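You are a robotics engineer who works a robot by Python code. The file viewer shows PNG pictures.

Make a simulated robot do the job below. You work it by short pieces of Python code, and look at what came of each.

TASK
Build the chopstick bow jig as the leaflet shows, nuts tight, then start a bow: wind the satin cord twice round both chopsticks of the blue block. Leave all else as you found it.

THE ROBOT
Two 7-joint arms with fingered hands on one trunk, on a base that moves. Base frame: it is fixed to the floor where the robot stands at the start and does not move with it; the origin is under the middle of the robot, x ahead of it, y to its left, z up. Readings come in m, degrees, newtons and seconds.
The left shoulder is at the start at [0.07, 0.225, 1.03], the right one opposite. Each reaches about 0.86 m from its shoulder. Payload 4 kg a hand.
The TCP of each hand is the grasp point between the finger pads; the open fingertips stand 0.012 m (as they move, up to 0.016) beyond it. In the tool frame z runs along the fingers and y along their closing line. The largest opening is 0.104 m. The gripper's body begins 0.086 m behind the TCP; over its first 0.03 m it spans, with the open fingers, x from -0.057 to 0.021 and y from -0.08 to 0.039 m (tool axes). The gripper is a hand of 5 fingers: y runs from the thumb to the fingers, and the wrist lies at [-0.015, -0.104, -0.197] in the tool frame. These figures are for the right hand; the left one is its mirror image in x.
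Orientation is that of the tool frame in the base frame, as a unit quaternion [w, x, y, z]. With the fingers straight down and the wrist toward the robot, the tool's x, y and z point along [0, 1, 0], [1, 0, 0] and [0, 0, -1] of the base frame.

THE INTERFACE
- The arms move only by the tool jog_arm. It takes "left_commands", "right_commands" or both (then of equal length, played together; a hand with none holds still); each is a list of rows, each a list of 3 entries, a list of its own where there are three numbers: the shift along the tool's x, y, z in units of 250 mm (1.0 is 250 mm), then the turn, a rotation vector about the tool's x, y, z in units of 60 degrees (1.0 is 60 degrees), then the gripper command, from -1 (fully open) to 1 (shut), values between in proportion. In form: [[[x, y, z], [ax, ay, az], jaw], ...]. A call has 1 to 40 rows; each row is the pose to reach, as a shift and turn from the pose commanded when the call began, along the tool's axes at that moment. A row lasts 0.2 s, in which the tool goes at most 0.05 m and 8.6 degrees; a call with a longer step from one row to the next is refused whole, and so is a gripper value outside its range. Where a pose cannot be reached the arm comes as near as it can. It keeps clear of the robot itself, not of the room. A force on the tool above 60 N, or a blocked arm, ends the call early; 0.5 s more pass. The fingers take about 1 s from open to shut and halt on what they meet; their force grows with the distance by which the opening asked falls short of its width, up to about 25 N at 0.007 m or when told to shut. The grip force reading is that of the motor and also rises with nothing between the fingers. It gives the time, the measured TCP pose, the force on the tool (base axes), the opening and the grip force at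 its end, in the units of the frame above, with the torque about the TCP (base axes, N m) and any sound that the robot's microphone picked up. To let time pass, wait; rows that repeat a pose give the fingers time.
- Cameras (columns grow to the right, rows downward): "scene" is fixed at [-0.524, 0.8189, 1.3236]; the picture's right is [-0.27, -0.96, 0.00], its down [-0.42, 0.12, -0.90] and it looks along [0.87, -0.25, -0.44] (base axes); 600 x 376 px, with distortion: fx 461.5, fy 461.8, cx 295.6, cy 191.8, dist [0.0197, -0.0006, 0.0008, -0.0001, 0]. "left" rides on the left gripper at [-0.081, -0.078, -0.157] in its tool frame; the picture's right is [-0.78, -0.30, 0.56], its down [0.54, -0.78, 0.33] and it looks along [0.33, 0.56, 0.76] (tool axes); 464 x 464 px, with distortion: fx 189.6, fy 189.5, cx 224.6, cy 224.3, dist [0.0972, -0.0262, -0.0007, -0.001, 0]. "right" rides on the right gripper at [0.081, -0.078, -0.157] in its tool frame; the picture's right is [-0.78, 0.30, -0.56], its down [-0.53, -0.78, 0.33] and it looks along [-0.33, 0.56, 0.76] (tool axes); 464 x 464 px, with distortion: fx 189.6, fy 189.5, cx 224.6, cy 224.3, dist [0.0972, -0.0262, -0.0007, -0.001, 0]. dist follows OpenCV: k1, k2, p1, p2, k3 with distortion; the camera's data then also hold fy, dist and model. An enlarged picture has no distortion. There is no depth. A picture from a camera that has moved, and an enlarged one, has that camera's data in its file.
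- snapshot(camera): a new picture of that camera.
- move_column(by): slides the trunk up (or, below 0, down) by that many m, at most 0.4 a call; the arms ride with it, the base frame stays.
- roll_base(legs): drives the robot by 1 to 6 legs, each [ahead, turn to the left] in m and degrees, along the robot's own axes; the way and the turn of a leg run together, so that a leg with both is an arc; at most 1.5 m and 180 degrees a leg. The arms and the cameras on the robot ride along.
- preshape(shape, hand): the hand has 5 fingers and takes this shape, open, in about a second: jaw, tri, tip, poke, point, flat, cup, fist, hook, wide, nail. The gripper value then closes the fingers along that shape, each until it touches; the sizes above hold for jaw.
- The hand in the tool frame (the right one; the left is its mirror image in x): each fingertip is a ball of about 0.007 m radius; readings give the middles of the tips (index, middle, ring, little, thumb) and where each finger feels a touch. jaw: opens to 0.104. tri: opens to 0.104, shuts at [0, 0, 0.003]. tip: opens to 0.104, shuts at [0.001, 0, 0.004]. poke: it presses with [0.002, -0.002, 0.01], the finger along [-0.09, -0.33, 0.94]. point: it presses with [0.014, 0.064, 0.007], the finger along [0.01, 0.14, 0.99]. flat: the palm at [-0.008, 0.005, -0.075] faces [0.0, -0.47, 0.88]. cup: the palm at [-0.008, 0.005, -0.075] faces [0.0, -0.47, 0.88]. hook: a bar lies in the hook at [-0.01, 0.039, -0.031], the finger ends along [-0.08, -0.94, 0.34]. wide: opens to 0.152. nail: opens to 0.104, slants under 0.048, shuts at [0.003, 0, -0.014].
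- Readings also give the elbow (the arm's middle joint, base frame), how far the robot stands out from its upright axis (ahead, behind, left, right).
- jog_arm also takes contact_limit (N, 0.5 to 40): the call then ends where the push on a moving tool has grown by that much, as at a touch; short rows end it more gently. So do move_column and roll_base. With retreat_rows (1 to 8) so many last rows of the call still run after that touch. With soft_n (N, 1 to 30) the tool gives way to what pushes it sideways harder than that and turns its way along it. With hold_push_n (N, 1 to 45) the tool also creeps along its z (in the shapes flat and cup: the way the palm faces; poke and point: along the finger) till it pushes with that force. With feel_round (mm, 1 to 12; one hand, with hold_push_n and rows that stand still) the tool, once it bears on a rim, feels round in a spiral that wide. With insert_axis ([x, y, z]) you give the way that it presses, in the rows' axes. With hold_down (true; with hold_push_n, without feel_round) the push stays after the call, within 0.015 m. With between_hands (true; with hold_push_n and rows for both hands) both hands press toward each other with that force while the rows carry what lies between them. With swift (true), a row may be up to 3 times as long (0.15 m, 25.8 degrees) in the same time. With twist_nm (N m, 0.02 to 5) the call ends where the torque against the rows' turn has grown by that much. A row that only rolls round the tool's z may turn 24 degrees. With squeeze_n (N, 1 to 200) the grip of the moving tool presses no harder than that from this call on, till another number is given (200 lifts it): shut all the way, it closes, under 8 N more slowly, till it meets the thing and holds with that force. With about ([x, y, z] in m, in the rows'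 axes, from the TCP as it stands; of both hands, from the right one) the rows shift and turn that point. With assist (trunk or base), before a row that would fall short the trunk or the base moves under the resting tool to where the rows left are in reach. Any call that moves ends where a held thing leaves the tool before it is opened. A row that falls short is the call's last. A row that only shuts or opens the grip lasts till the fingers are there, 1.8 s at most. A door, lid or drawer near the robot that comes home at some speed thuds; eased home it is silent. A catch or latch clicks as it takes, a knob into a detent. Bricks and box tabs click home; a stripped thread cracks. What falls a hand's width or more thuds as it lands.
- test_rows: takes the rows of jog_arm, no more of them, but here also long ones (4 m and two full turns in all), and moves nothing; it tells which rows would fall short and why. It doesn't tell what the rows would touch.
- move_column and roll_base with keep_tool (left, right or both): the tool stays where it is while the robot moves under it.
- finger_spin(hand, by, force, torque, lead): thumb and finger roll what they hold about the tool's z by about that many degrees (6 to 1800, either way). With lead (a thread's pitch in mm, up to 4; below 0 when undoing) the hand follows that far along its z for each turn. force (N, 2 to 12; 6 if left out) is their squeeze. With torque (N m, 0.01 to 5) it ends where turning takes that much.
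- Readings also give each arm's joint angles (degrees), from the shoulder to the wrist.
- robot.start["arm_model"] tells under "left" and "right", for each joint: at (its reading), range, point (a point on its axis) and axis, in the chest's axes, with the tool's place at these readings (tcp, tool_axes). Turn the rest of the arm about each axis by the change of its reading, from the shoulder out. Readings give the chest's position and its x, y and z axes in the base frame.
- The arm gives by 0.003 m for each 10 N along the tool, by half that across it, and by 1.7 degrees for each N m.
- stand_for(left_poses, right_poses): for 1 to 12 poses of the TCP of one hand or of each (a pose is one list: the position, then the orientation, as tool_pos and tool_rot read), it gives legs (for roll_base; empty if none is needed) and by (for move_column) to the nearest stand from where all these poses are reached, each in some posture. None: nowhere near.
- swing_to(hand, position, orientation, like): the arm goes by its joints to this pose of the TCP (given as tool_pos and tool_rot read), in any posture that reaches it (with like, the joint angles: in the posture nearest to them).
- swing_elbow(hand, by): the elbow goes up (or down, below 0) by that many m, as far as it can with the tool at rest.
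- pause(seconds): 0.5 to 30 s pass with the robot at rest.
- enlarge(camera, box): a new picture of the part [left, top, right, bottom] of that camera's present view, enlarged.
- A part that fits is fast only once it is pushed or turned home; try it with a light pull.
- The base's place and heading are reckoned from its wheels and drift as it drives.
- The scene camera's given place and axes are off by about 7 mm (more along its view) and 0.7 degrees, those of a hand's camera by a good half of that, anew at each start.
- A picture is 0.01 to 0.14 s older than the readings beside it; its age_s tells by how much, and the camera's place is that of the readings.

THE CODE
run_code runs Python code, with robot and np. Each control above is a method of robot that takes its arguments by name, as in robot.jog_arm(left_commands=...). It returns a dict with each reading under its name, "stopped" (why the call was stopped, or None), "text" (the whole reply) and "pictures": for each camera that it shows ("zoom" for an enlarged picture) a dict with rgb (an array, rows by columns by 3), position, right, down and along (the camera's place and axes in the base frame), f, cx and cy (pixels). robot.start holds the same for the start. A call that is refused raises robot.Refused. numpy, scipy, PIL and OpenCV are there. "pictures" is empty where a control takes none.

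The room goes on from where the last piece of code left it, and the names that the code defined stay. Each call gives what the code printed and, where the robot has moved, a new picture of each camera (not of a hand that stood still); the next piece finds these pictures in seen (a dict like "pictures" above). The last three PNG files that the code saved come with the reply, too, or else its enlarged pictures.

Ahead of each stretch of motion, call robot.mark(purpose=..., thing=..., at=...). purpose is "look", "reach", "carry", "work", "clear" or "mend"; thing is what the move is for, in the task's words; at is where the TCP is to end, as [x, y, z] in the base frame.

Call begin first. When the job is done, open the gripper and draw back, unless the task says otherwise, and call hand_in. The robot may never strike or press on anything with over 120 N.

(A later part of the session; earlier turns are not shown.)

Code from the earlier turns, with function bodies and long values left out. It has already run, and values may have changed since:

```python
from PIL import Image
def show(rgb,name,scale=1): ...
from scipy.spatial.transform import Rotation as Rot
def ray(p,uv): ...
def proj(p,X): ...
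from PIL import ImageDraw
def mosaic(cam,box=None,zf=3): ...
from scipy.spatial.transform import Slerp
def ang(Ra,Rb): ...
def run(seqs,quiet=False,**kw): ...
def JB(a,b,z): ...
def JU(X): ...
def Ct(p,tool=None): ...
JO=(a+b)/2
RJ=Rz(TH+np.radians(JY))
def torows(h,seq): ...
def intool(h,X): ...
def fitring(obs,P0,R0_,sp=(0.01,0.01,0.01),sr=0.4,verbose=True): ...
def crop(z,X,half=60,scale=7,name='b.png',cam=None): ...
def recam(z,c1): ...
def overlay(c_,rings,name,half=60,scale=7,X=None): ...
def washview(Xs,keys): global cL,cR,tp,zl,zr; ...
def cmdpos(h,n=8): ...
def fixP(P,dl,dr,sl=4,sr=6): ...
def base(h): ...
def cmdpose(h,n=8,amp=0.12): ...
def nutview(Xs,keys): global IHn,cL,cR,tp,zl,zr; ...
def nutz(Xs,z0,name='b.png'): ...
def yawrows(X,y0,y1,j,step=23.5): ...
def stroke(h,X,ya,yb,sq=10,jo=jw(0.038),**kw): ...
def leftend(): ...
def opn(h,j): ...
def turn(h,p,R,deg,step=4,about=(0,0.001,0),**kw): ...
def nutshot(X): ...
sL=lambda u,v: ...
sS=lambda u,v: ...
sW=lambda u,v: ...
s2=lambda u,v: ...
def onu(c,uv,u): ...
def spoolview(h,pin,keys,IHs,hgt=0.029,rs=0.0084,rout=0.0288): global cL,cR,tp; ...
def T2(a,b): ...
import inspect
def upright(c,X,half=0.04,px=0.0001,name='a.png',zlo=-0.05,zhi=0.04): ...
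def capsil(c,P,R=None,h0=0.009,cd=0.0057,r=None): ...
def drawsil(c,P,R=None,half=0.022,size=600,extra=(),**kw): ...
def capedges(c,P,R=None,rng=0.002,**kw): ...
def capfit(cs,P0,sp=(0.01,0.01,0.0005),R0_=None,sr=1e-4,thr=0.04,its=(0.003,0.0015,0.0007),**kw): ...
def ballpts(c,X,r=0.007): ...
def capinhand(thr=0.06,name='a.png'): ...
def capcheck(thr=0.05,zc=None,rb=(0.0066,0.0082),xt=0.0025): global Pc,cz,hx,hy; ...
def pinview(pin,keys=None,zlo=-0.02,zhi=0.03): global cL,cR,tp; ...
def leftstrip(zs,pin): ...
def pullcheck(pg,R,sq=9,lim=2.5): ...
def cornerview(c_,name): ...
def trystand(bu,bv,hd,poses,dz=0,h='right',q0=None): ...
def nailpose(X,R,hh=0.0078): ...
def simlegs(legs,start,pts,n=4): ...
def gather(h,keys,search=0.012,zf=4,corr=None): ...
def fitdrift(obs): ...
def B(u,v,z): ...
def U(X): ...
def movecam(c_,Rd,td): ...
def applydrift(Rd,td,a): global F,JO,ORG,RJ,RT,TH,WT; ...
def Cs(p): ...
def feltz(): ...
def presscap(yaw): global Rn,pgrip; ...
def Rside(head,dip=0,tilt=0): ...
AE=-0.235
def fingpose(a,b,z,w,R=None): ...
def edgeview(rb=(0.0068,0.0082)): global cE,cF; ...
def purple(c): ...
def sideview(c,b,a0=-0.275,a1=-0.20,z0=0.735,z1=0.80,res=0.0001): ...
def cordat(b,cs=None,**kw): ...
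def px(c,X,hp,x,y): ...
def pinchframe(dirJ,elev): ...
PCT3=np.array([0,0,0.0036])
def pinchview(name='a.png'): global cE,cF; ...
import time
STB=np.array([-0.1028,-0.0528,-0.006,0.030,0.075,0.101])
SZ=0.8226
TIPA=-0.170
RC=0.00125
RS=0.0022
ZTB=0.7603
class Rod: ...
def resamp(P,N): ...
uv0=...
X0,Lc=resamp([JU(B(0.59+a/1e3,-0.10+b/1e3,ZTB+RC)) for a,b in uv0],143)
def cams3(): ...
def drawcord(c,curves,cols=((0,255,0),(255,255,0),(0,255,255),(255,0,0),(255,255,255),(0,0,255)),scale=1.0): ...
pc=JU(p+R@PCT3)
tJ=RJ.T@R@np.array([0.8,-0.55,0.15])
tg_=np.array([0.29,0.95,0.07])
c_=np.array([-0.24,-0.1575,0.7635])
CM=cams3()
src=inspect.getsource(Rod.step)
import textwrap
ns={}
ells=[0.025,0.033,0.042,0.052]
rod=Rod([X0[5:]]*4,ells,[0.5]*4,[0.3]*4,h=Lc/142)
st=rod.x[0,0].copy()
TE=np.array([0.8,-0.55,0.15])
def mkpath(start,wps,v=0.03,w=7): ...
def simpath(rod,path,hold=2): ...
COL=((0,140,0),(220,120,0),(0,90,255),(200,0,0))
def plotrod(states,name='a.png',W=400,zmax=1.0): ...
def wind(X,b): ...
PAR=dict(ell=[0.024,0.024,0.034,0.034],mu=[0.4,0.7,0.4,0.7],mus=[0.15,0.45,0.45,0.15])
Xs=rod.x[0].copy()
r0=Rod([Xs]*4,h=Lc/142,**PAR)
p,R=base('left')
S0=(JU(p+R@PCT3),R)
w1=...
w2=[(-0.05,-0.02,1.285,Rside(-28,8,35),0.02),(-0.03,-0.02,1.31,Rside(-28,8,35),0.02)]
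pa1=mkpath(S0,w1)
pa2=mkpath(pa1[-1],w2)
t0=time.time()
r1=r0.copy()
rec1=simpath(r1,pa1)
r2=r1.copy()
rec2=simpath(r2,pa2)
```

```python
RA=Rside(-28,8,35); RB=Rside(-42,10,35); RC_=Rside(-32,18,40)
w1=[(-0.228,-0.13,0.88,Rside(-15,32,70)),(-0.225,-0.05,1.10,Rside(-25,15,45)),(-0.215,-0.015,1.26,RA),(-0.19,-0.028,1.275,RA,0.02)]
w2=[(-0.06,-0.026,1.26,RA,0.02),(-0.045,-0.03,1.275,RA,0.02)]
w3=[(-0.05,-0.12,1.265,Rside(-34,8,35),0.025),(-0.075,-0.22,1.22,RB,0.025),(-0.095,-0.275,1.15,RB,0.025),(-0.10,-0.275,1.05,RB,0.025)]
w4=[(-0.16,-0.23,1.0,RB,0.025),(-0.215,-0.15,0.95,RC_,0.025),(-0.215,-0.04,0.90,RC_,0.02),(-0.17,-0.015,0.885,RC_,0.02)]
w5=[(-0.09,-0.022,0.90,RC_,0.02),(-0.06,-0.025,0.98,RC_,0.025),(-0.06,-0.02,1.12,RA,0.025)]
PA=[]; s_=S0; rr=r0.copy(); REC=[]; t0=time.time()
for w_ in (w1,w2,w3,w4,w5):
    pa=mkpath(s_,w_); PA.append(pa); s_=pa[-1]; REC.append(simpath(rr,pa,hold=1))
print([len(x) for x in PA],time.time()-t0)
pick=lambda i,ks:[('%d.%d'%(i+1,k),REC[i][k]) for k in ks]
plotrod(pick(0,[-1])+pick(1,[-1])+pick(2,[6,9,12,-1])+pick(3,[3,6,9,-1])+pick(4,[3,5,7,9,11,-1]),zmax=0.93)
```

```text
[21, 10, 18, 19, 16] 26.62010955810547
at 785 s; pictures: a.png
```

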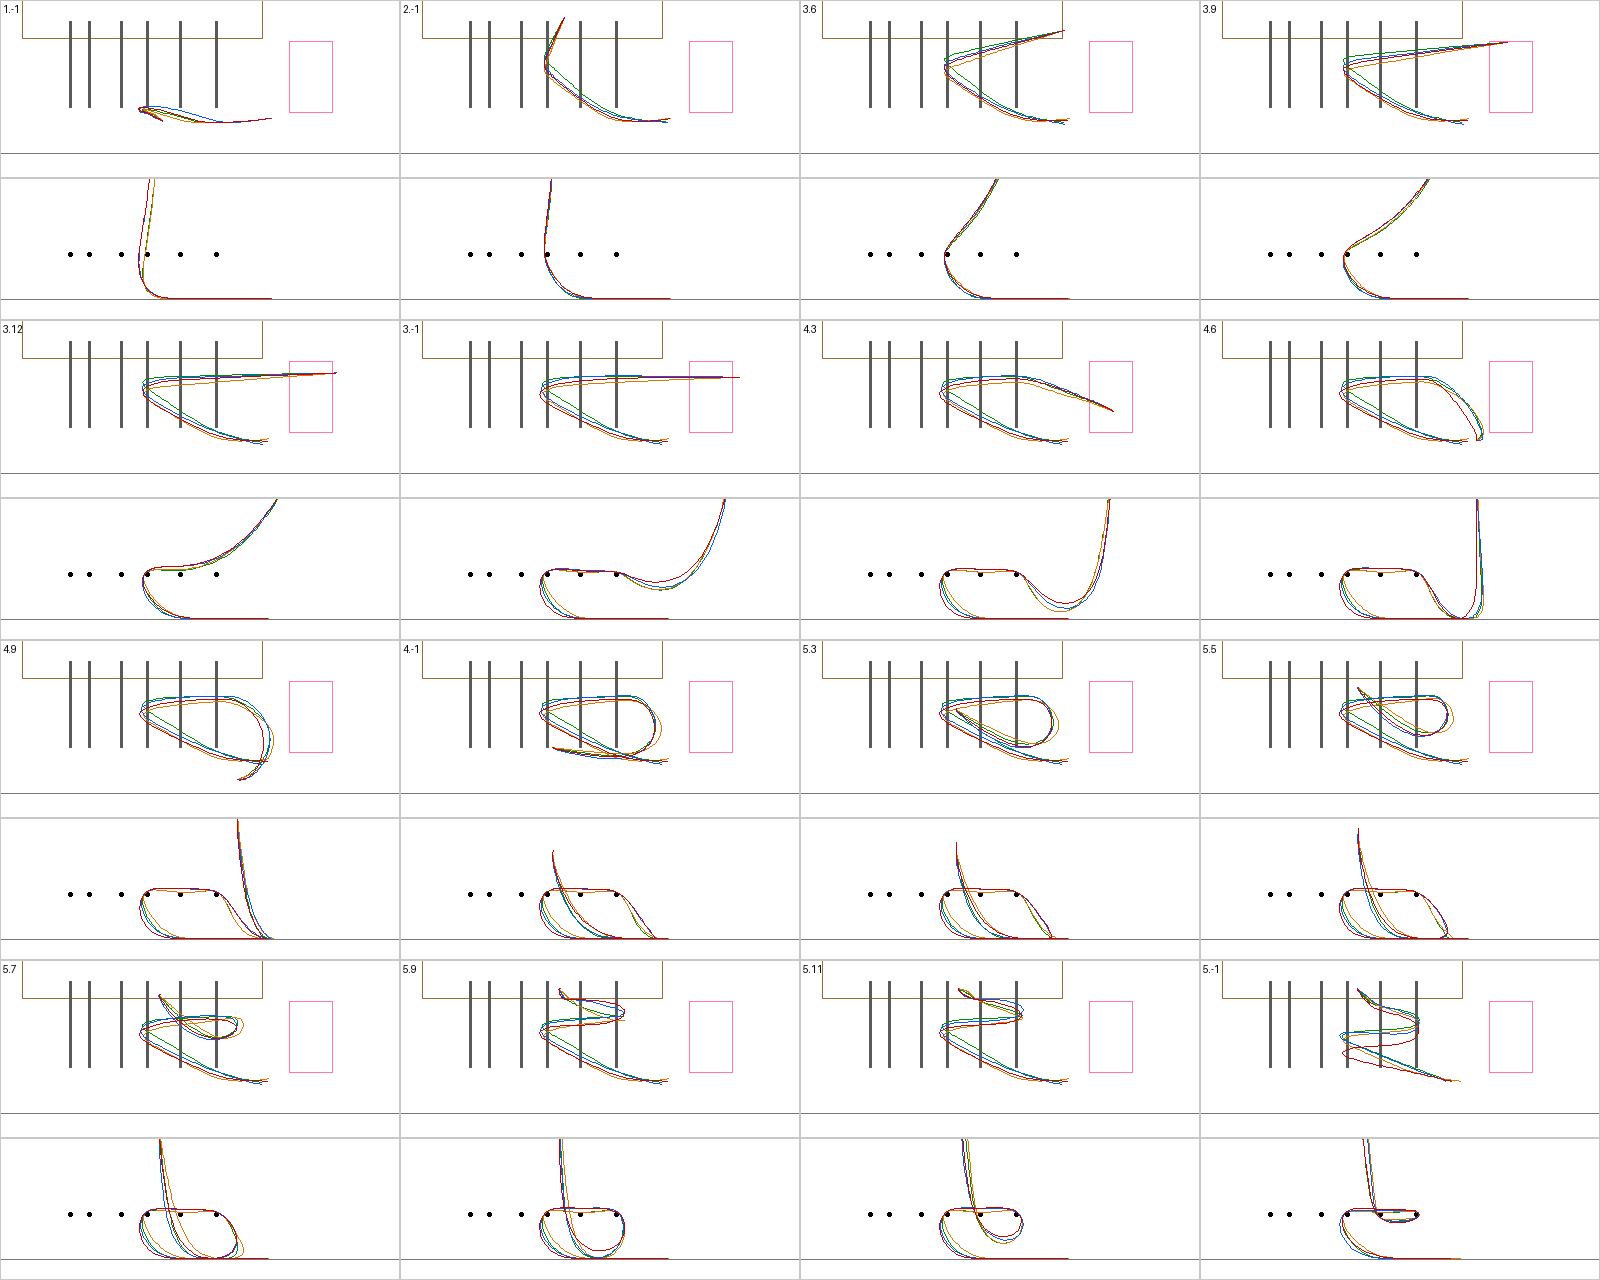

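```python
exec(inspect.getsource(plotrod).replace("fill=(90,90,90),width=3","fill=(120,160,255) if b<-0.03 else (170,170,170),width=3").replace("d.ellipse([x-2,y-2,x+2,y+2],fill=(0,0,0))","d.ellipse([x-2,y-2,x+2,y+2],fill=(0,0,255) if b<-0.03 else (0,0,0))"))
w1=[(-0.228,-0.13,0.88,Rside(-15,32,70)),(-0.225,-0.055,1.10,Rside(-25,15,45)),(-0.215,-0.035,1.265,RA),(-0.195,-0.04,1.29,RA,0.02)]
w2=[(-0.13,-0.036,1.275,RA,0.02),(-0.06,-0.028,1.265,RA,0.02),(-0.04,-0.03,1.272,RA,0.02)]
w3=[(-0.04,-0.13,1.27,Rside(-34,8,35),0.025),(-0.065,-0.24,1.225,RB,0.025),(-0.085,-0.285,1.15,RB,0.025),(-0.095,-0.28,1.07,RB,0.025)]
w4=[(-0.16,-0.23,1.02,RB,0.025),(-0.215,-0.15,0.97,RC_,0.025),(-0.215,-0.04,0.915,RC_,0.02),(-0.18,-0.005,0.90,RC_,0.02)]
w5=[(-0.10,-0.01,0.91,RC_,0.02),(-0.075,-0.015,0.99,RC_,0.025),(-0.085,-0.02,1.13,RA,0.025)]
PA=[]; s_=S0; rr=r0.copy(); REC=[]; RS_=[]; t0=time.time()
for w_ in (w1,w2,w3,w4,w5):
    pa=mkpath(s_,w_); PA.append(pa); s_=pa[-1]; REC.append(simpath(rr,pa,hold=1)); RS_.append(rr.copy())
print([len(x) for x in PA],time.time()-t0)
plotrod(pick(0,[-1])+pick(1,[3,-1])+pick(2,[9,12,-1])+pick(3,[3,6,9,-1])+pick(4,[3,5,7,10,13,-1]),zmax=0.93)
```

```text
[21, 11, 18, 20, 16] 27.89174175262451
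at 785 s; pictures: a.png
```

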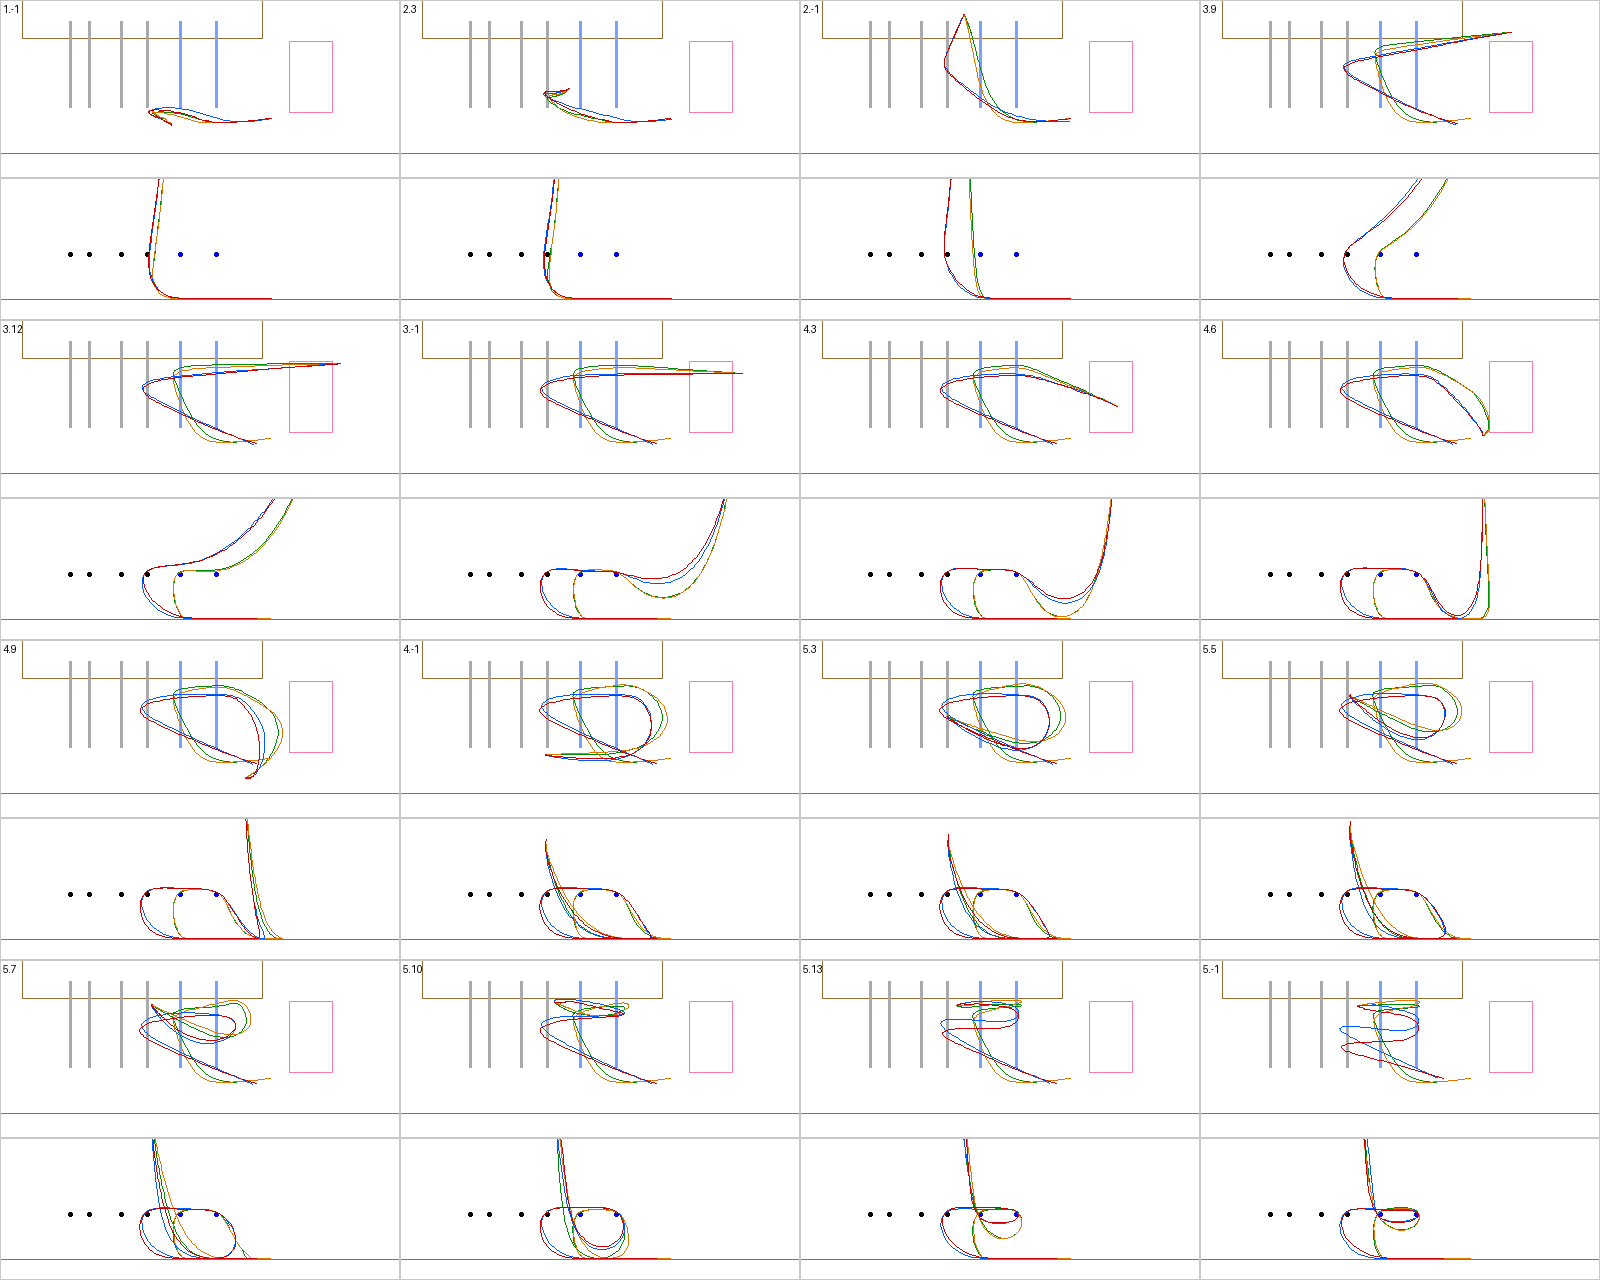

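```python
w1=[(-0.228,-0.135,0.88,Rside(-15,32,70)),(-0.228,-0.07,1.10,Rside(-25,15,45)),(-0.222,-0.045,1.27,RA),(-0.215,-0.045,1.308,RA,0.02)]
w2=[(-0.14,-0.038,1.293,RA,0.02),(-0.07,-0.025,1.288,RA,0.02),(-0.04,-0.025,1.293,RA,0.02)]
w3=[(-0.04,-0.13,1.29,Rside(-34,8,35),0.025),(-0.07,-0.25,1.24,RB,0.025),(-0.09,-0.295,1.165,RB,0.025),(-0.10,-0.285,1.09,RB,0.025)]
w4=[(-0.16,-0.235,1.04,RB,0.025),(-0.215,-0.15,0.99,RC_,0.025),(-0.215,-0.04,0.93,RC_,0.02),(-0.18,-0.01,0.915,RC_,0.02)]
w5=[(-0.11,-0.015,0.92,RC_,0.02),(-0.09,-0.018,1.0,RC_,0.025),(-0.105,-0.025,1.16,RA,0.025)]
w6=[(-0.11,-0.13,1.155,Rside(-35,10,35),0.025),(-0.11,-0.235,1.09,RB,0.025),(-0.11,-0.26,1.02,RB,0.025),(-0.115,-0.25,0.955,RB,0.025)]
RD=Rside(-20,35,45)
w7=[(-0.17,-0.21,0.91,RC_,0.025),(-0.215,-0.13,0.86,Rside(-28,25,42),0.025),(-0.215,0.0,0.81,RD,0.025),(-0.20,0.14,0.79,RD,0.02)]
def runall(ws,rr,s_):
    PA=[]; REC=[]; RS_=[]
    for w_ in ws:
        pa=mkpath(s_,w_); PA.append(pa); s_=pa[-1]; REC.append(simpath(rr,pa,hold=1)); RS_.append(rr.copy())
    return PA,REC,RS_
t0=time.time(); PA,REC,RS_=runall((w1,w2,w3,w4,w5,w6,w7),r0.copy(),S0); rf=RS_[-1].copy(); rf.free(1.5); print([len(x) for x in PA],time.time()-t0)
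plotrod(pick(0,[-1])+pick(1,[3,-1])+pick(2,[-1])+pick(3,[6,-1])+pick(4,[5,-1])+pick(5,[7,-1])+pick(6,[5,10,15,19,-1])+[('free',rf.x)],zmax=0.93)
print([[round(wind(X,b),2) for b in STB[:3]] for X in rf.x])
```

```text
[22, 12, 19, 20, 16, 17, 23] 46.80898332595825
[[-2.35, -2.38, -0.38], [-2.35, -2.37, -0.37], [-2.33, -2.36, -0.36], [-2.35, -2.38, -0.38]]
at 785 s; pictures: a.png
```

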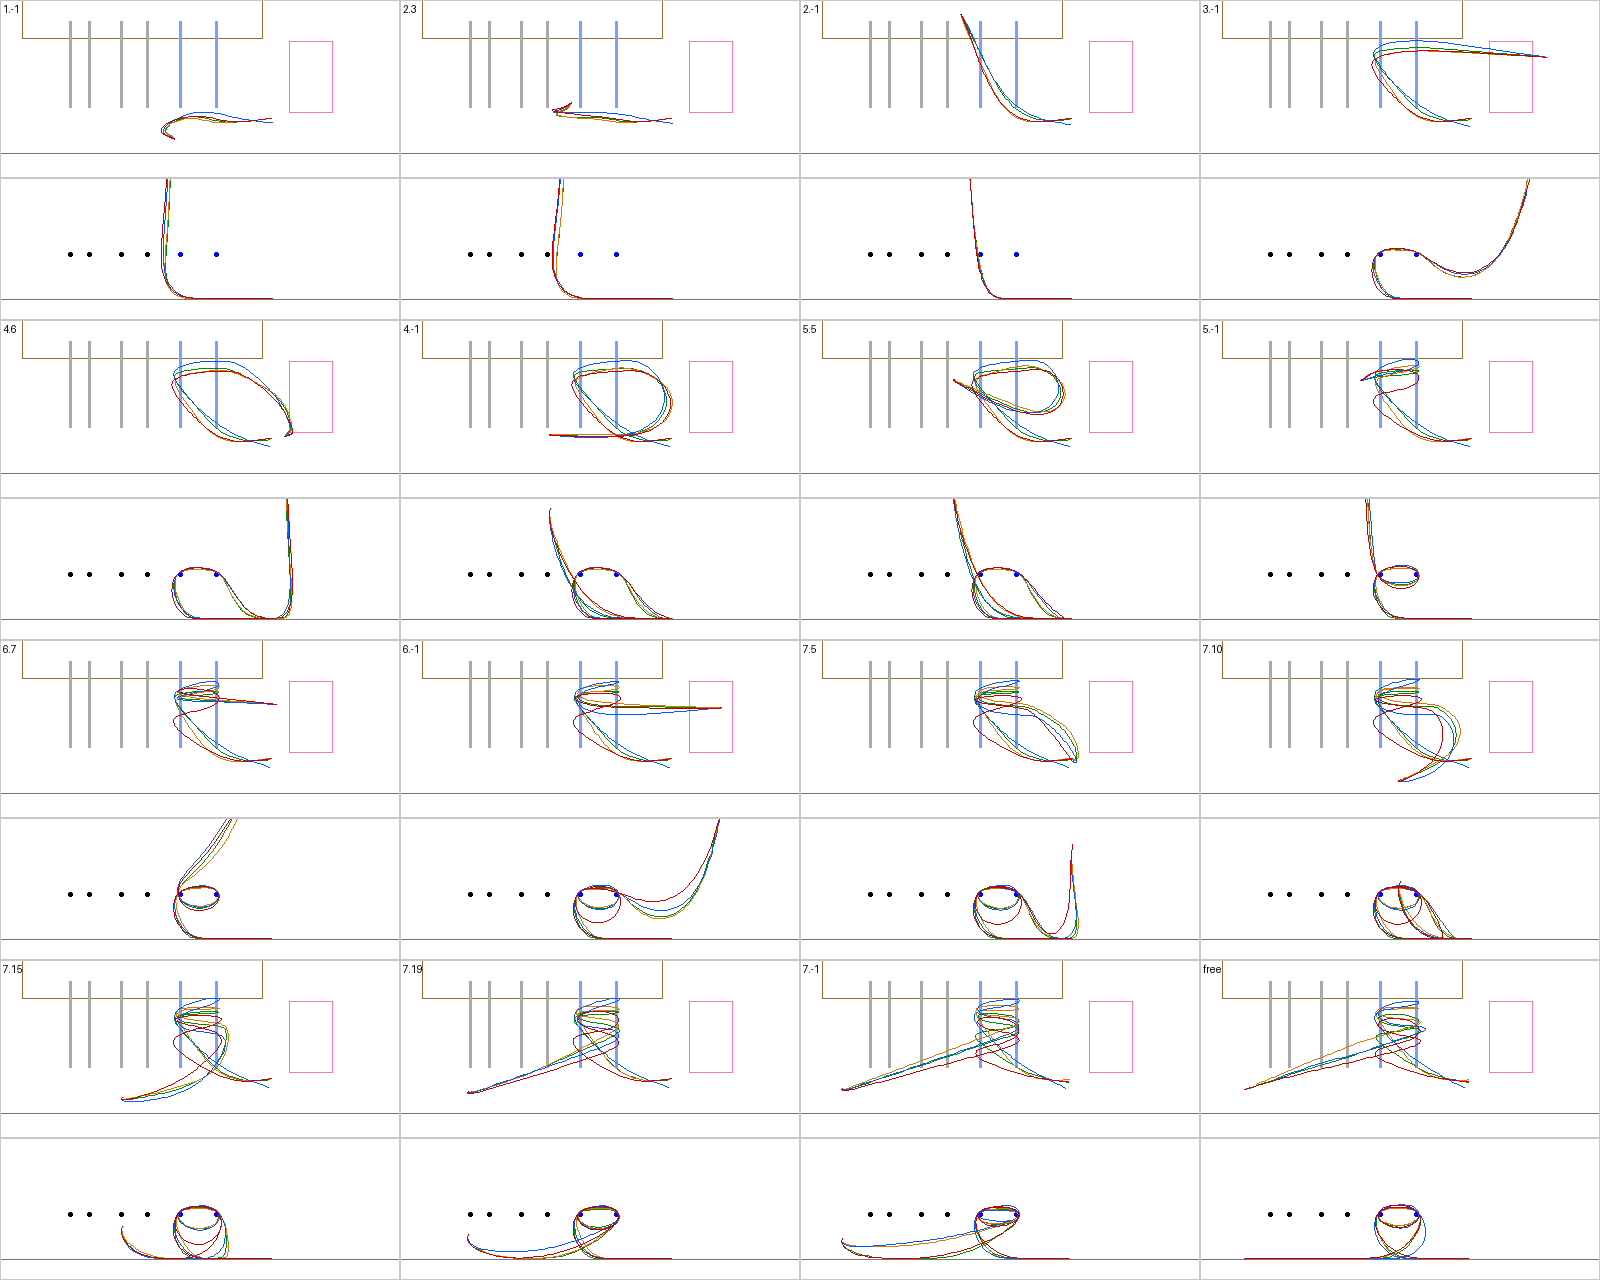

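```python
def toseq(pa,j=1): return [(JB(*p)-R@PCT3,R,j) for p,R in pa]
def here():
    p,R=base('left'); return (JU(p+R@PCT3),R)
def dotest(pa):
    print(robot.test_rows(left_commands=torows('left',toseq(pa)))['text'].split('\n')[0])
pa=mkpath(here(),w1); dotest(pa)
robot.mark(purpose='carry',thing='satin cord, lifted to hang beside the blue chopsticks',at=toseq(pa)[-1][0].tolist())
r=run({'left':toseq(pa+[pa[-1]]*2)})
rod=r0.copy(); _=simpath(rod,pa,hold=4)
def cordview(rod=None,hand=True):
    global CS,CRr
    CS=Cs(mosaic('scene',[355,105,480,205],6)); CRr=Ct(mosaic('right',[120,10,290,200],5),base('right'))
    xs=[] if rod is None else [x[::2] for x in rod.x[[0,2]]]
    show(drawcord(CS,xs,scale=1.6),'a.png'); im=drawcord(CRr,xs,scale=1.1); show(np.rot90(im,1),'b.png')
cordview(rod); pinchview('c.png')
```

```text
every row is in reach
left uvz [ 0.5293 -0.0969  1.3104] yaw 56.56 z-axis [ 0.876 -0.461 -0.143] F [-0.3, 0.3, -0.8] T [0.01, 0.02, -0.01] w 0.0 g 3.3 q [66.5, 46.4, -34.6, 133.4, 6.8, -79.0, 109.4]
  > left_mean force: [0.1, 0.06, -0.21]
  > right_mean force: [0.0, -0.22, -0.13]
  > left joints allow a turn about the tool's z of: [350.0, -70.0]
at 790 s; pictures: scene, left, a.png, b.png, c.png
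```

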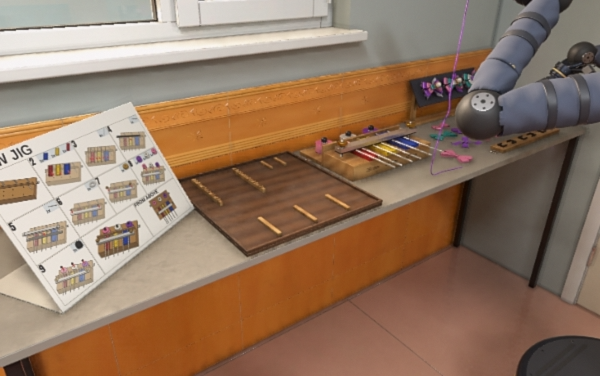

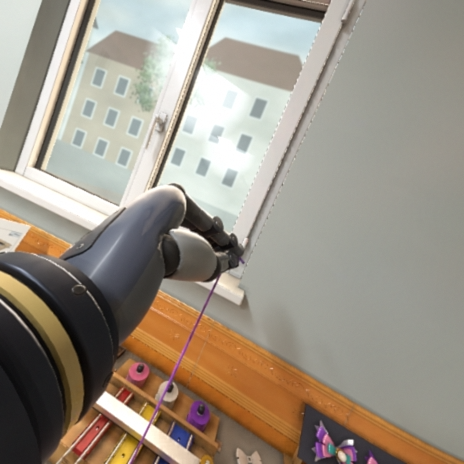

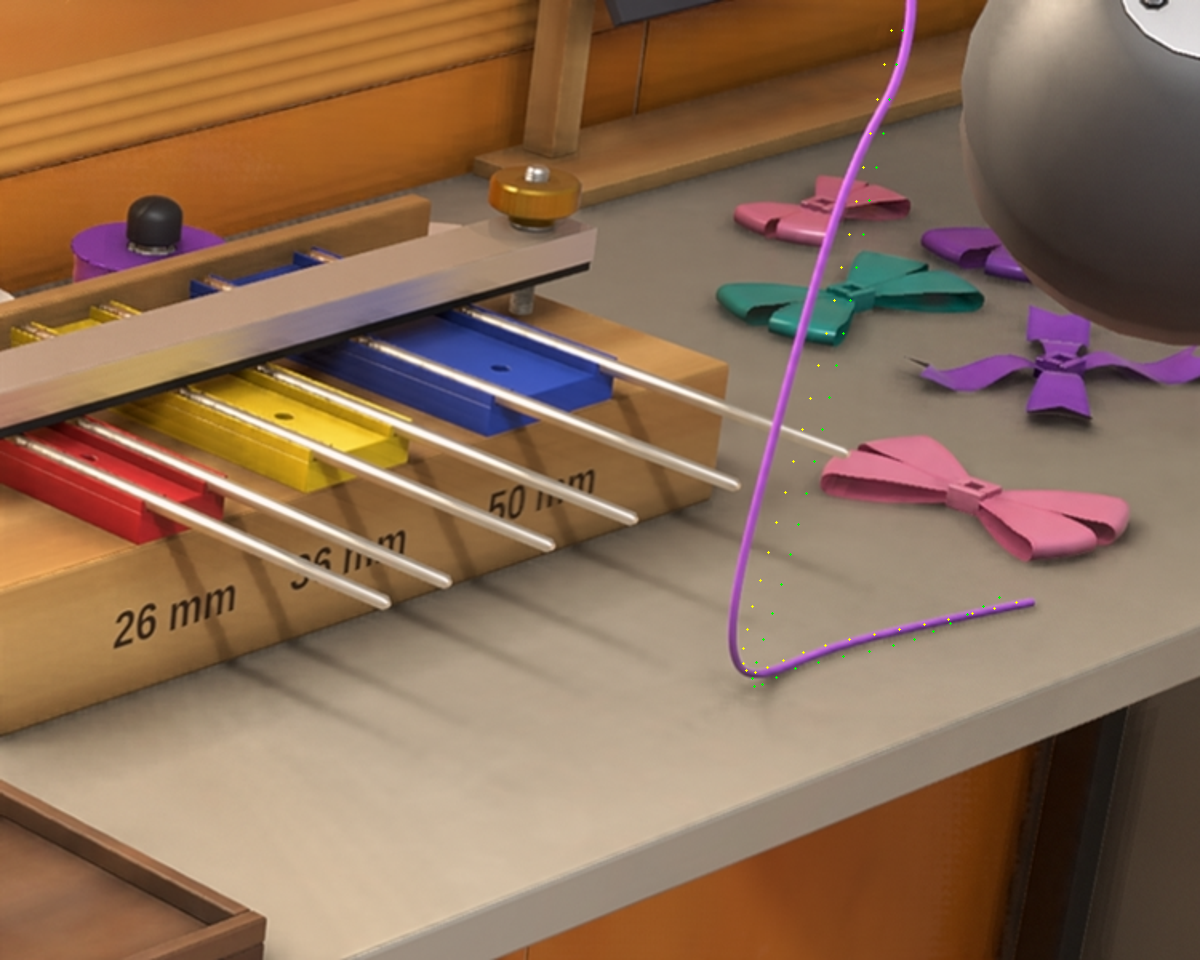

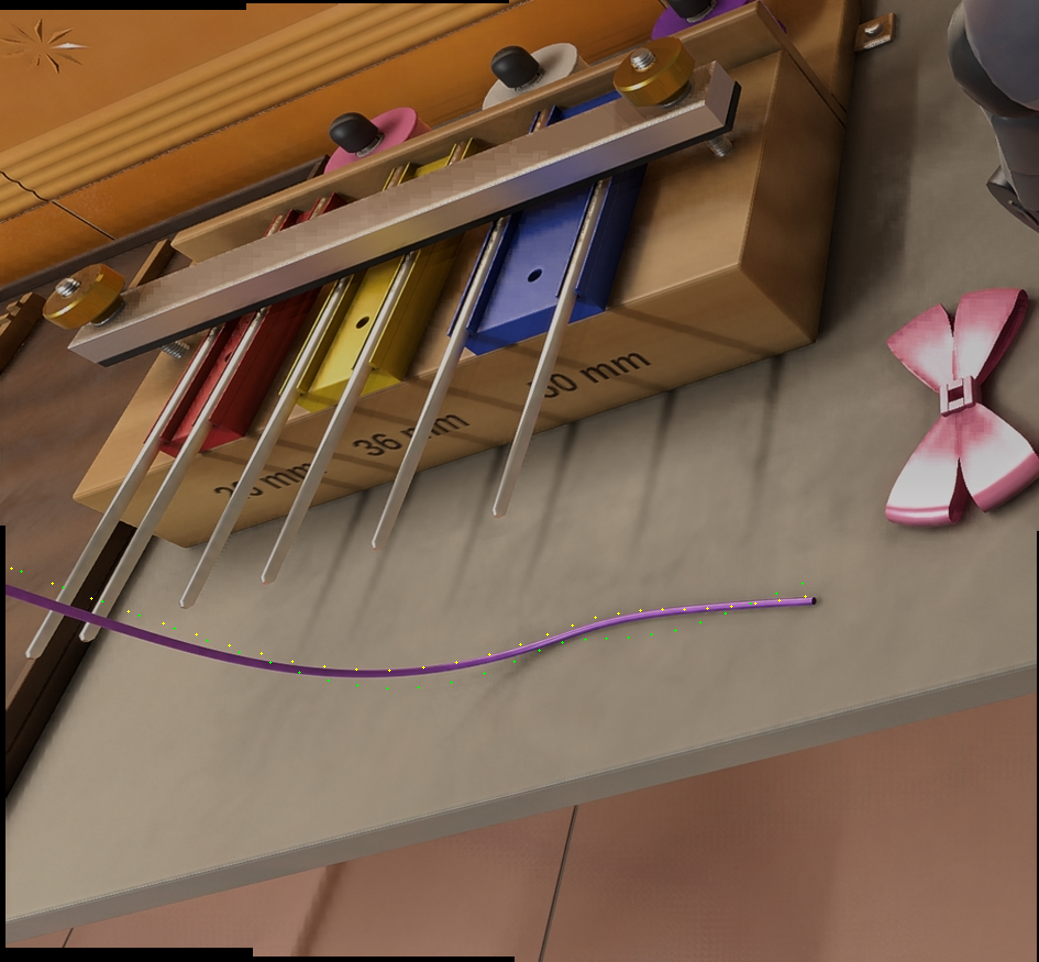

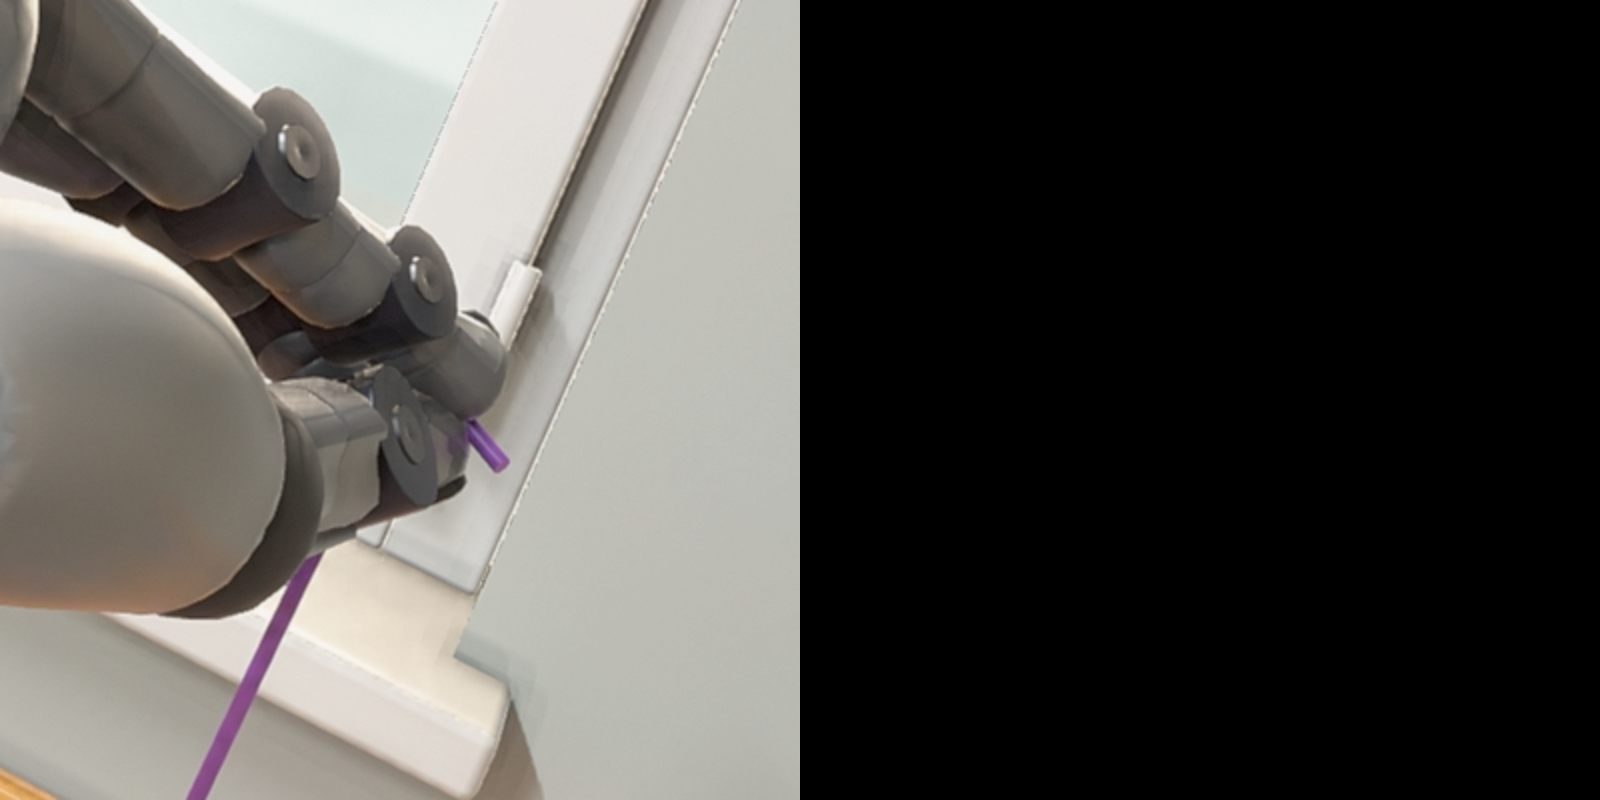

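```python
from scipy.ndimage import distance_transform_edt
def cordmask(c):
    im=np.asarray(c['rgb']).astype(np.float32)+5; R_,G_,B_=im[...,0],im[...,1],im[...,2]
    return (B_/G_>1.35)&(R_/G_>1.2)&(B_>R_*0.95)
def fitcord(X,cams,its=(25,10,5),h=None):
    """pull the model curve onto the purple pixels of each view"""
    X=X.copy(); N=len(X); h=h or Lc/142; D=[]
    for c in cams:
        m=cordmask(c); din=distance_transform_edt(m); from scipy.ndimage import maximum_filter
        ridge=m&(din>=maximum_filter(din,3)-0.6)&(din<7); dist,idx=distance_transform_edt(~ridge,return_indices=True); D.append((dist,idx))
    import scipy.sparse as sp, scipy.sparse.linalg as spl
    X0_=X.copy(); D2=sp.diags([1,-2,1],[0,1,2],shape=(N-2,N))
    for lim in its:
      for it in range(4):
        A=[sp.kron(D2,sp.eye(3))*4,sp.eye(3*N)*0.01]; bb=[-(D2@(X-X0_)).ravel()*4,-(X-X0_).ravel()*0.01]; T=np.gradient(X,axis=0); T/=np.linalg.norm(T,axis=1)[:,None]
        for c,(dist,idx) in zip(cams,D):
            W=JO+X@RJ.T; uv=proj(c,W); H_,W_=dist.shape; dep=(W-c['position'])@np.array(c['along'])
            for i in range(N):
                u,v=np.round(uv[i]).astype(int)
                if dep[i]<0.03 or not(3<u<W_-4 and 3<v<H_-4) or dist[v,u]*dep[i]/c['f']>lim*0.0006: continue
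                o,d=ray(c,(idx[1][v,u],idx[0][v,u])); o=JU(o); d=RJ.T@d; n=np.cross(d,T[i]); nn=np.linalg.norm(n)
                if nn<0.25: continue
                n/=nn; A.append(sp.csr_matrix((n,([0]*3,[3*i,3*i+1,3*i+2])),shape=(1,3*N))); bb.append([(o-X[i])@n])
        e=np.diff(X,axis=0); l=np.linalg.norm(e,axis=1); e/=l[:,None]; r_=np.repeat(np.arange(N-1),3); c_=np.arange(3*(N-1))
        A.append(sp.csr_matrix((np.r_[-e.ravel(),e.ravel()]*3,(np.r_[r_,r_],np.r_[c_,c_+3])),shape=(N-1,3*N))); bb.append((h-l)*3)
        low=np.nonzero(X[:,2]<ZTB+RC+0.0003)[0]; A.append(sp.csr_matrix((np.ones(len(low))*0.5,(np.arange(len(low)),3*low+2)),shape=(len(low),3*N))); bb.append((ZTB+RC-X[low,2])*0.5)
        A.append(sp.eye(3,3*N)*2); bb.append((X0_[0]-X[0])*2)
        A=sp.vstack(A).tocsr(); bb=np.concatenate(bb); X=X+spl.spsolve((A.T@A).tocsc(),A.T@bb).reshape(N,3)
    return X
def crossings(X):
    out=[]
    for i in range(len(X)-1):
        if (X[i,2]-SZ)*(X[i+1,2]-SZ)<0: t=(SZ-X[i,2])/(X[i+1,2]-X[i,2]); q=X[i]+t*(X[i+1]-X[i]); out.append((round(i*Lc/142,3),round(q[0],4),round(q[1],4)))
    return out
CLf=Ct(mosaic('left',None,2),base('left'))
Xf=fitcord(rod.x[2],[CS,CRr,CLf]); print('fit',crossings(Xf),Xf[-1]); print([crossings(x) for x in rod.x])
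show(drawcord(CS,[Xf],scale=1.2),'a.png'); show(np.rot90(drawcord(CRr,[Xf],scale=0.9),1),'b.png')
```

```text
fit [(0.484, -0.2013, -0.0176)] [-0.1931 -0.1756  0.7614]
[[(0.484, -0.2066, -0.0331)], [(0.484, -0.2055, -0.0321)], [(0.484, -0.2022, -0.0282)], [(0.484, -0.2014, -0.025)]]
at 790 s; pictures: a.png, b.png
```

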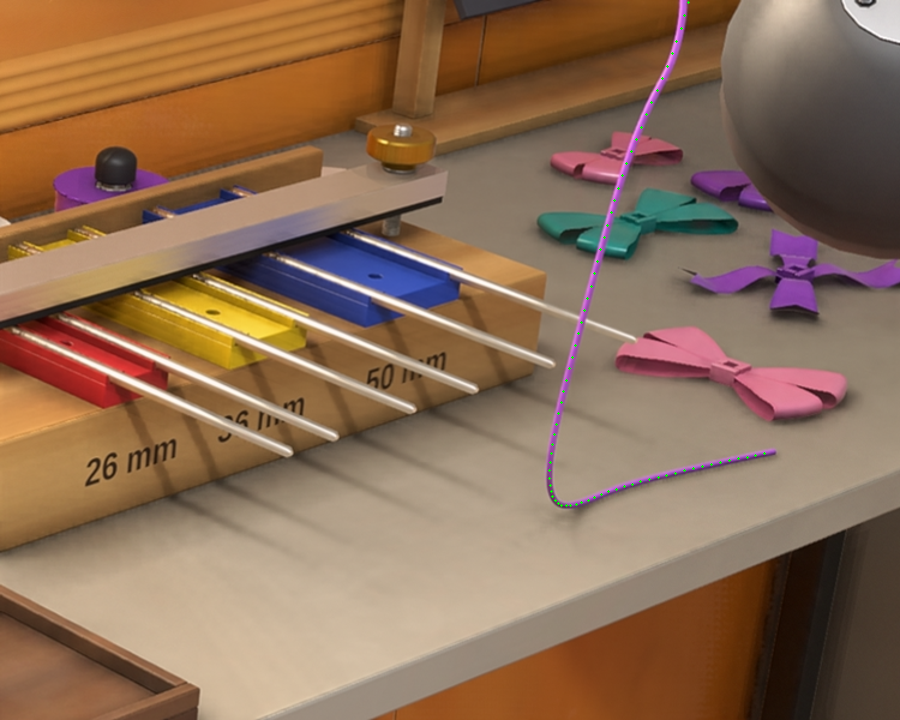

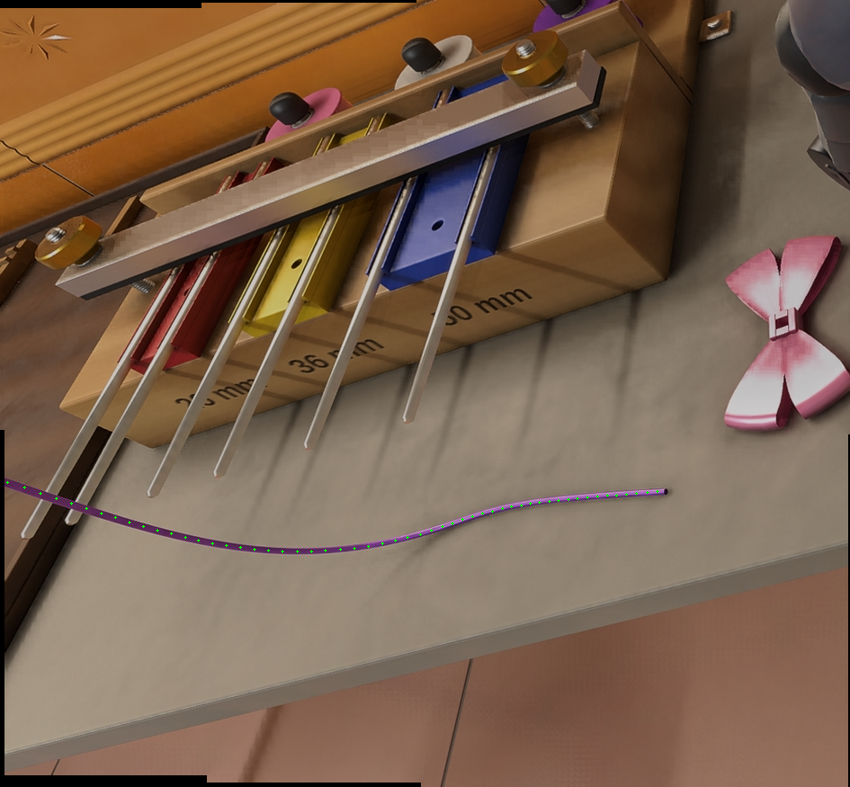

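```python
PAR=dict(ell=[0.028,0.036,0.036,0.044],mu=[0.5,0.4,0.7,0.5],mus=[0.3,0.15,0.45,0.3])
def fromfit(X):
    r_=Rod([X]*4,h=Lc/142,**PAR); r_.dt=1e-4; return r_
w2=[(-0.17,-0.054,1.305,RA,0.015),(-0.12,-0.046,1.298,RA,0.015),(-0.07,-0.03,1.29,RA,0.018),(-0.045,-0.028,1.294,RA,0.018)]
pa=mkpath(here(),w2); rr=fromfit(Xf); _=simpath(rr,[here()],hold=3); print([crossings(x) for x in rr.x]); rec=simpath(rr,pa)
for k,X in enumerate(rec): print(k,[crossings(x)[0][1:] for x in X])
dotest(pa)
```

```text
[[(0.484, -0.2134, -0.0289)], [(0.484, -0.2112, -0.023)], [(0.484, -0.209, -0.0224)], [(0.484, -0.2073, -0.0176)]]
0 [(-0.2089, -0.028), (-0.208, -0.0234), (-0.2068, -0.0234), (-0.2066, -0.0178)]
1 [(-0.2102, -0.0294), (-0.209, -0.0231), (-0.2076, -0.023), (-0.2051, -0.0175)]
2 [(-0.2049, -0.0258), (-0.202, -0.0204), (-0.2006, -0.0203), (-0.1978, -0.0153)]
3 [(-0.1966, -0.0248), (-0.1923, -0.0188), (-0.1911, -0.0185), (-0.1877, -0.014)]
4 [(-0.1776, -0.0234), (-0.1734, -0.0179), (-0.1727, -0.0175), (-0.1701, -0.0138)]
5 [(-0.1592, -0.0257), (-0.158, -0.0195), (-0.159, -0.0186), (-0.1572, -0.015)]
6 [(-0.1462, -0.0287), (-0.145, -0.0227), (-0.1469, -0.0213), (-0.1451, -0.018)]
7 [(-0.1374, -0.033), (-0.1356, -0.0267), (-0.1387, -0.0243), (-0.137, -0.0201)]
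8 [(-0.1312, -0.0336), (-0.1282, -0.0282), (-0.1312, -0.0259), (-0.1286, -0.0222)]
9 [(-0.1225, -0.0332), (-0.1193, -0.0298), (-0.1226, -0.0277), (-0.1205, -0.0241)]
10 [(-0.114, -0.0343), (-0.1118, -0.032), (-0.1152, -0.0301), (-0.1129, -0.0272)]
11 [(-0.106, -0.0386), (-0.1041, -0.0364), (-0.1079, -0.0346), (-0.1059, -0.0319)]
12 [(-0.0981, -0.0435), (-0.0967, -0.0411), (-0.1012, -0.0397), (-0.0991, -0.0371)]
13 [(-0.0925, -0.0471), (-0.0899, -0.0445), (-0.0962, -0.0441), (-0.092, -0.0408)]
14 [(-0.0925, -0.0474), (-0.0881, -0.0451), (-0.0964, -0.044), (-0.09, -0.0421)]
15 [(-0.0936, -0.0455), (-0.0894, -0.0432), (-0.0975, -0.0418), (-0.0913, -0.0402)]
every row is in reach
at 790 s; pictures: scene
```

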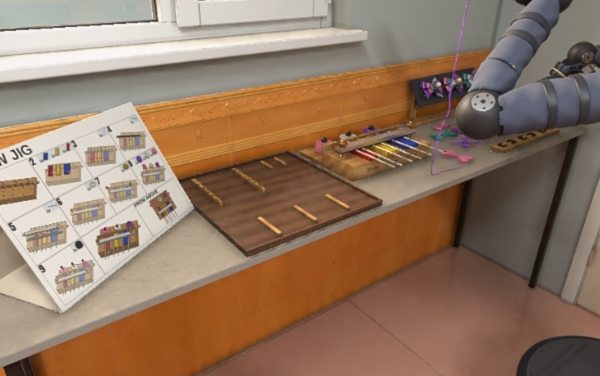

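```python
PAR=dict(ell=[0.034,0.042,0.042,0.048],mu=[0.5,0.4,0.7,0.5],mus=[0.3,0.15,0.45,0.3])
w2=[(-0.19,-0.066,1.306,RA,0.014),(-0.125,-0.062,1.30,RA,0.016),(-0.075,-0.038,1.292,RA,0.018),(-0.052,-0.032,1.296,RA,0.018)]
pa=mkpath(here(),w2); rod=fromfit(Xf); _=simpath(rod,[here()],hold=2); rec=simpath(rod,pa,hold=3)
ent=[[crossings(x)[0][1:] for x in X] for X in rec]
for k in (3,4,5,6,7,len(ent)-1): print(k,ent[k])
robot.mark(purpose='work',thing='wind the satin cord round the blue chopsticks, first turn',at=toseq(pa)[-1][0].tolist())
r=run({'left':toseq(pa+[pa[-1]])})
def observe(rod,k=2):
    global CS,CRr,CLf,Xf
    CS=Cs(mosaic('scene',[355,105,480,205],6)); CRr=Ct(mosaic('right',[120,10,290,200],5),base('right')); CLf=Ct(mosaic('left',None,2),base('left'))
    Xf=fitcord(rod.x[k],[CS,CRr,CLf]); print('fit',crossings(Xf),'end',Xf[-1],'turns',[round(wind(Xf,b),2) for b in STB[:3]]); print('sim',crossings(rod.x[k]))
    show(drawcord(CS,[Xf[::2],rod.x[k][::3]],scale=1.5),'a.png'); show(np.rot90(drawcord(CRr,[Xf[::2],rod.x[k][::3]],scale=1.1),1),'b.png')
observe(rod)
```

```text
3 [(-0.1987, -0.0244), (-0.1944, -0.0187), (-0.1932, -0.0184), (-0.1914, -0.0149)]
4 [(-0.191, -0.0225), (-0.185, -0.0174), (-0.1841, -0.0171), (-0.1813, -0.0139)]
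5 [(-0.1722, -0.021), (-0.1671, -0.0172), (-0.1671, -0.0167), (-0.1652, -0.0141)]
6 [(-0.1519, -0.0252), (-0.1497, -0.0211), (-0.1515, -0.0198), (-0.1499, -0.0174)]
7 [(-0.1354, -0.034), (-0.1338, -0.0289), (-0.1361, -0.0264), (-0.1348, -0.0238)]
16 [(-0.0974, -0.0435), (-0.091, -0.0412), (-0.1014, -0.0391), (-0.0941, -0.0384)]
left uvz [ 0.6919 -0.08    1.2955] yaw 56.53 z-axis [ 0.875 -0.463 -0.139] F [-0.2, -0.3, -0.4] T [0.0, 0.01, -0.01] w 0.0 g 4.0 q [68.6, 37.3, -40.3, 100.3, -0.7, -52.7, 109.1]
  > left joints allow a turn about the tool's z of: [340.0, -140.0]
fit [(0.474, -0.0846, -0.0452)] end [-0.2021 -0.171   0.7615] turns [-0.61, -0.67, 0.3]
sim [(0.474, -0.1014, -0.0391)]
at 794 s; pictures: scene, left, a.png, b.png
```

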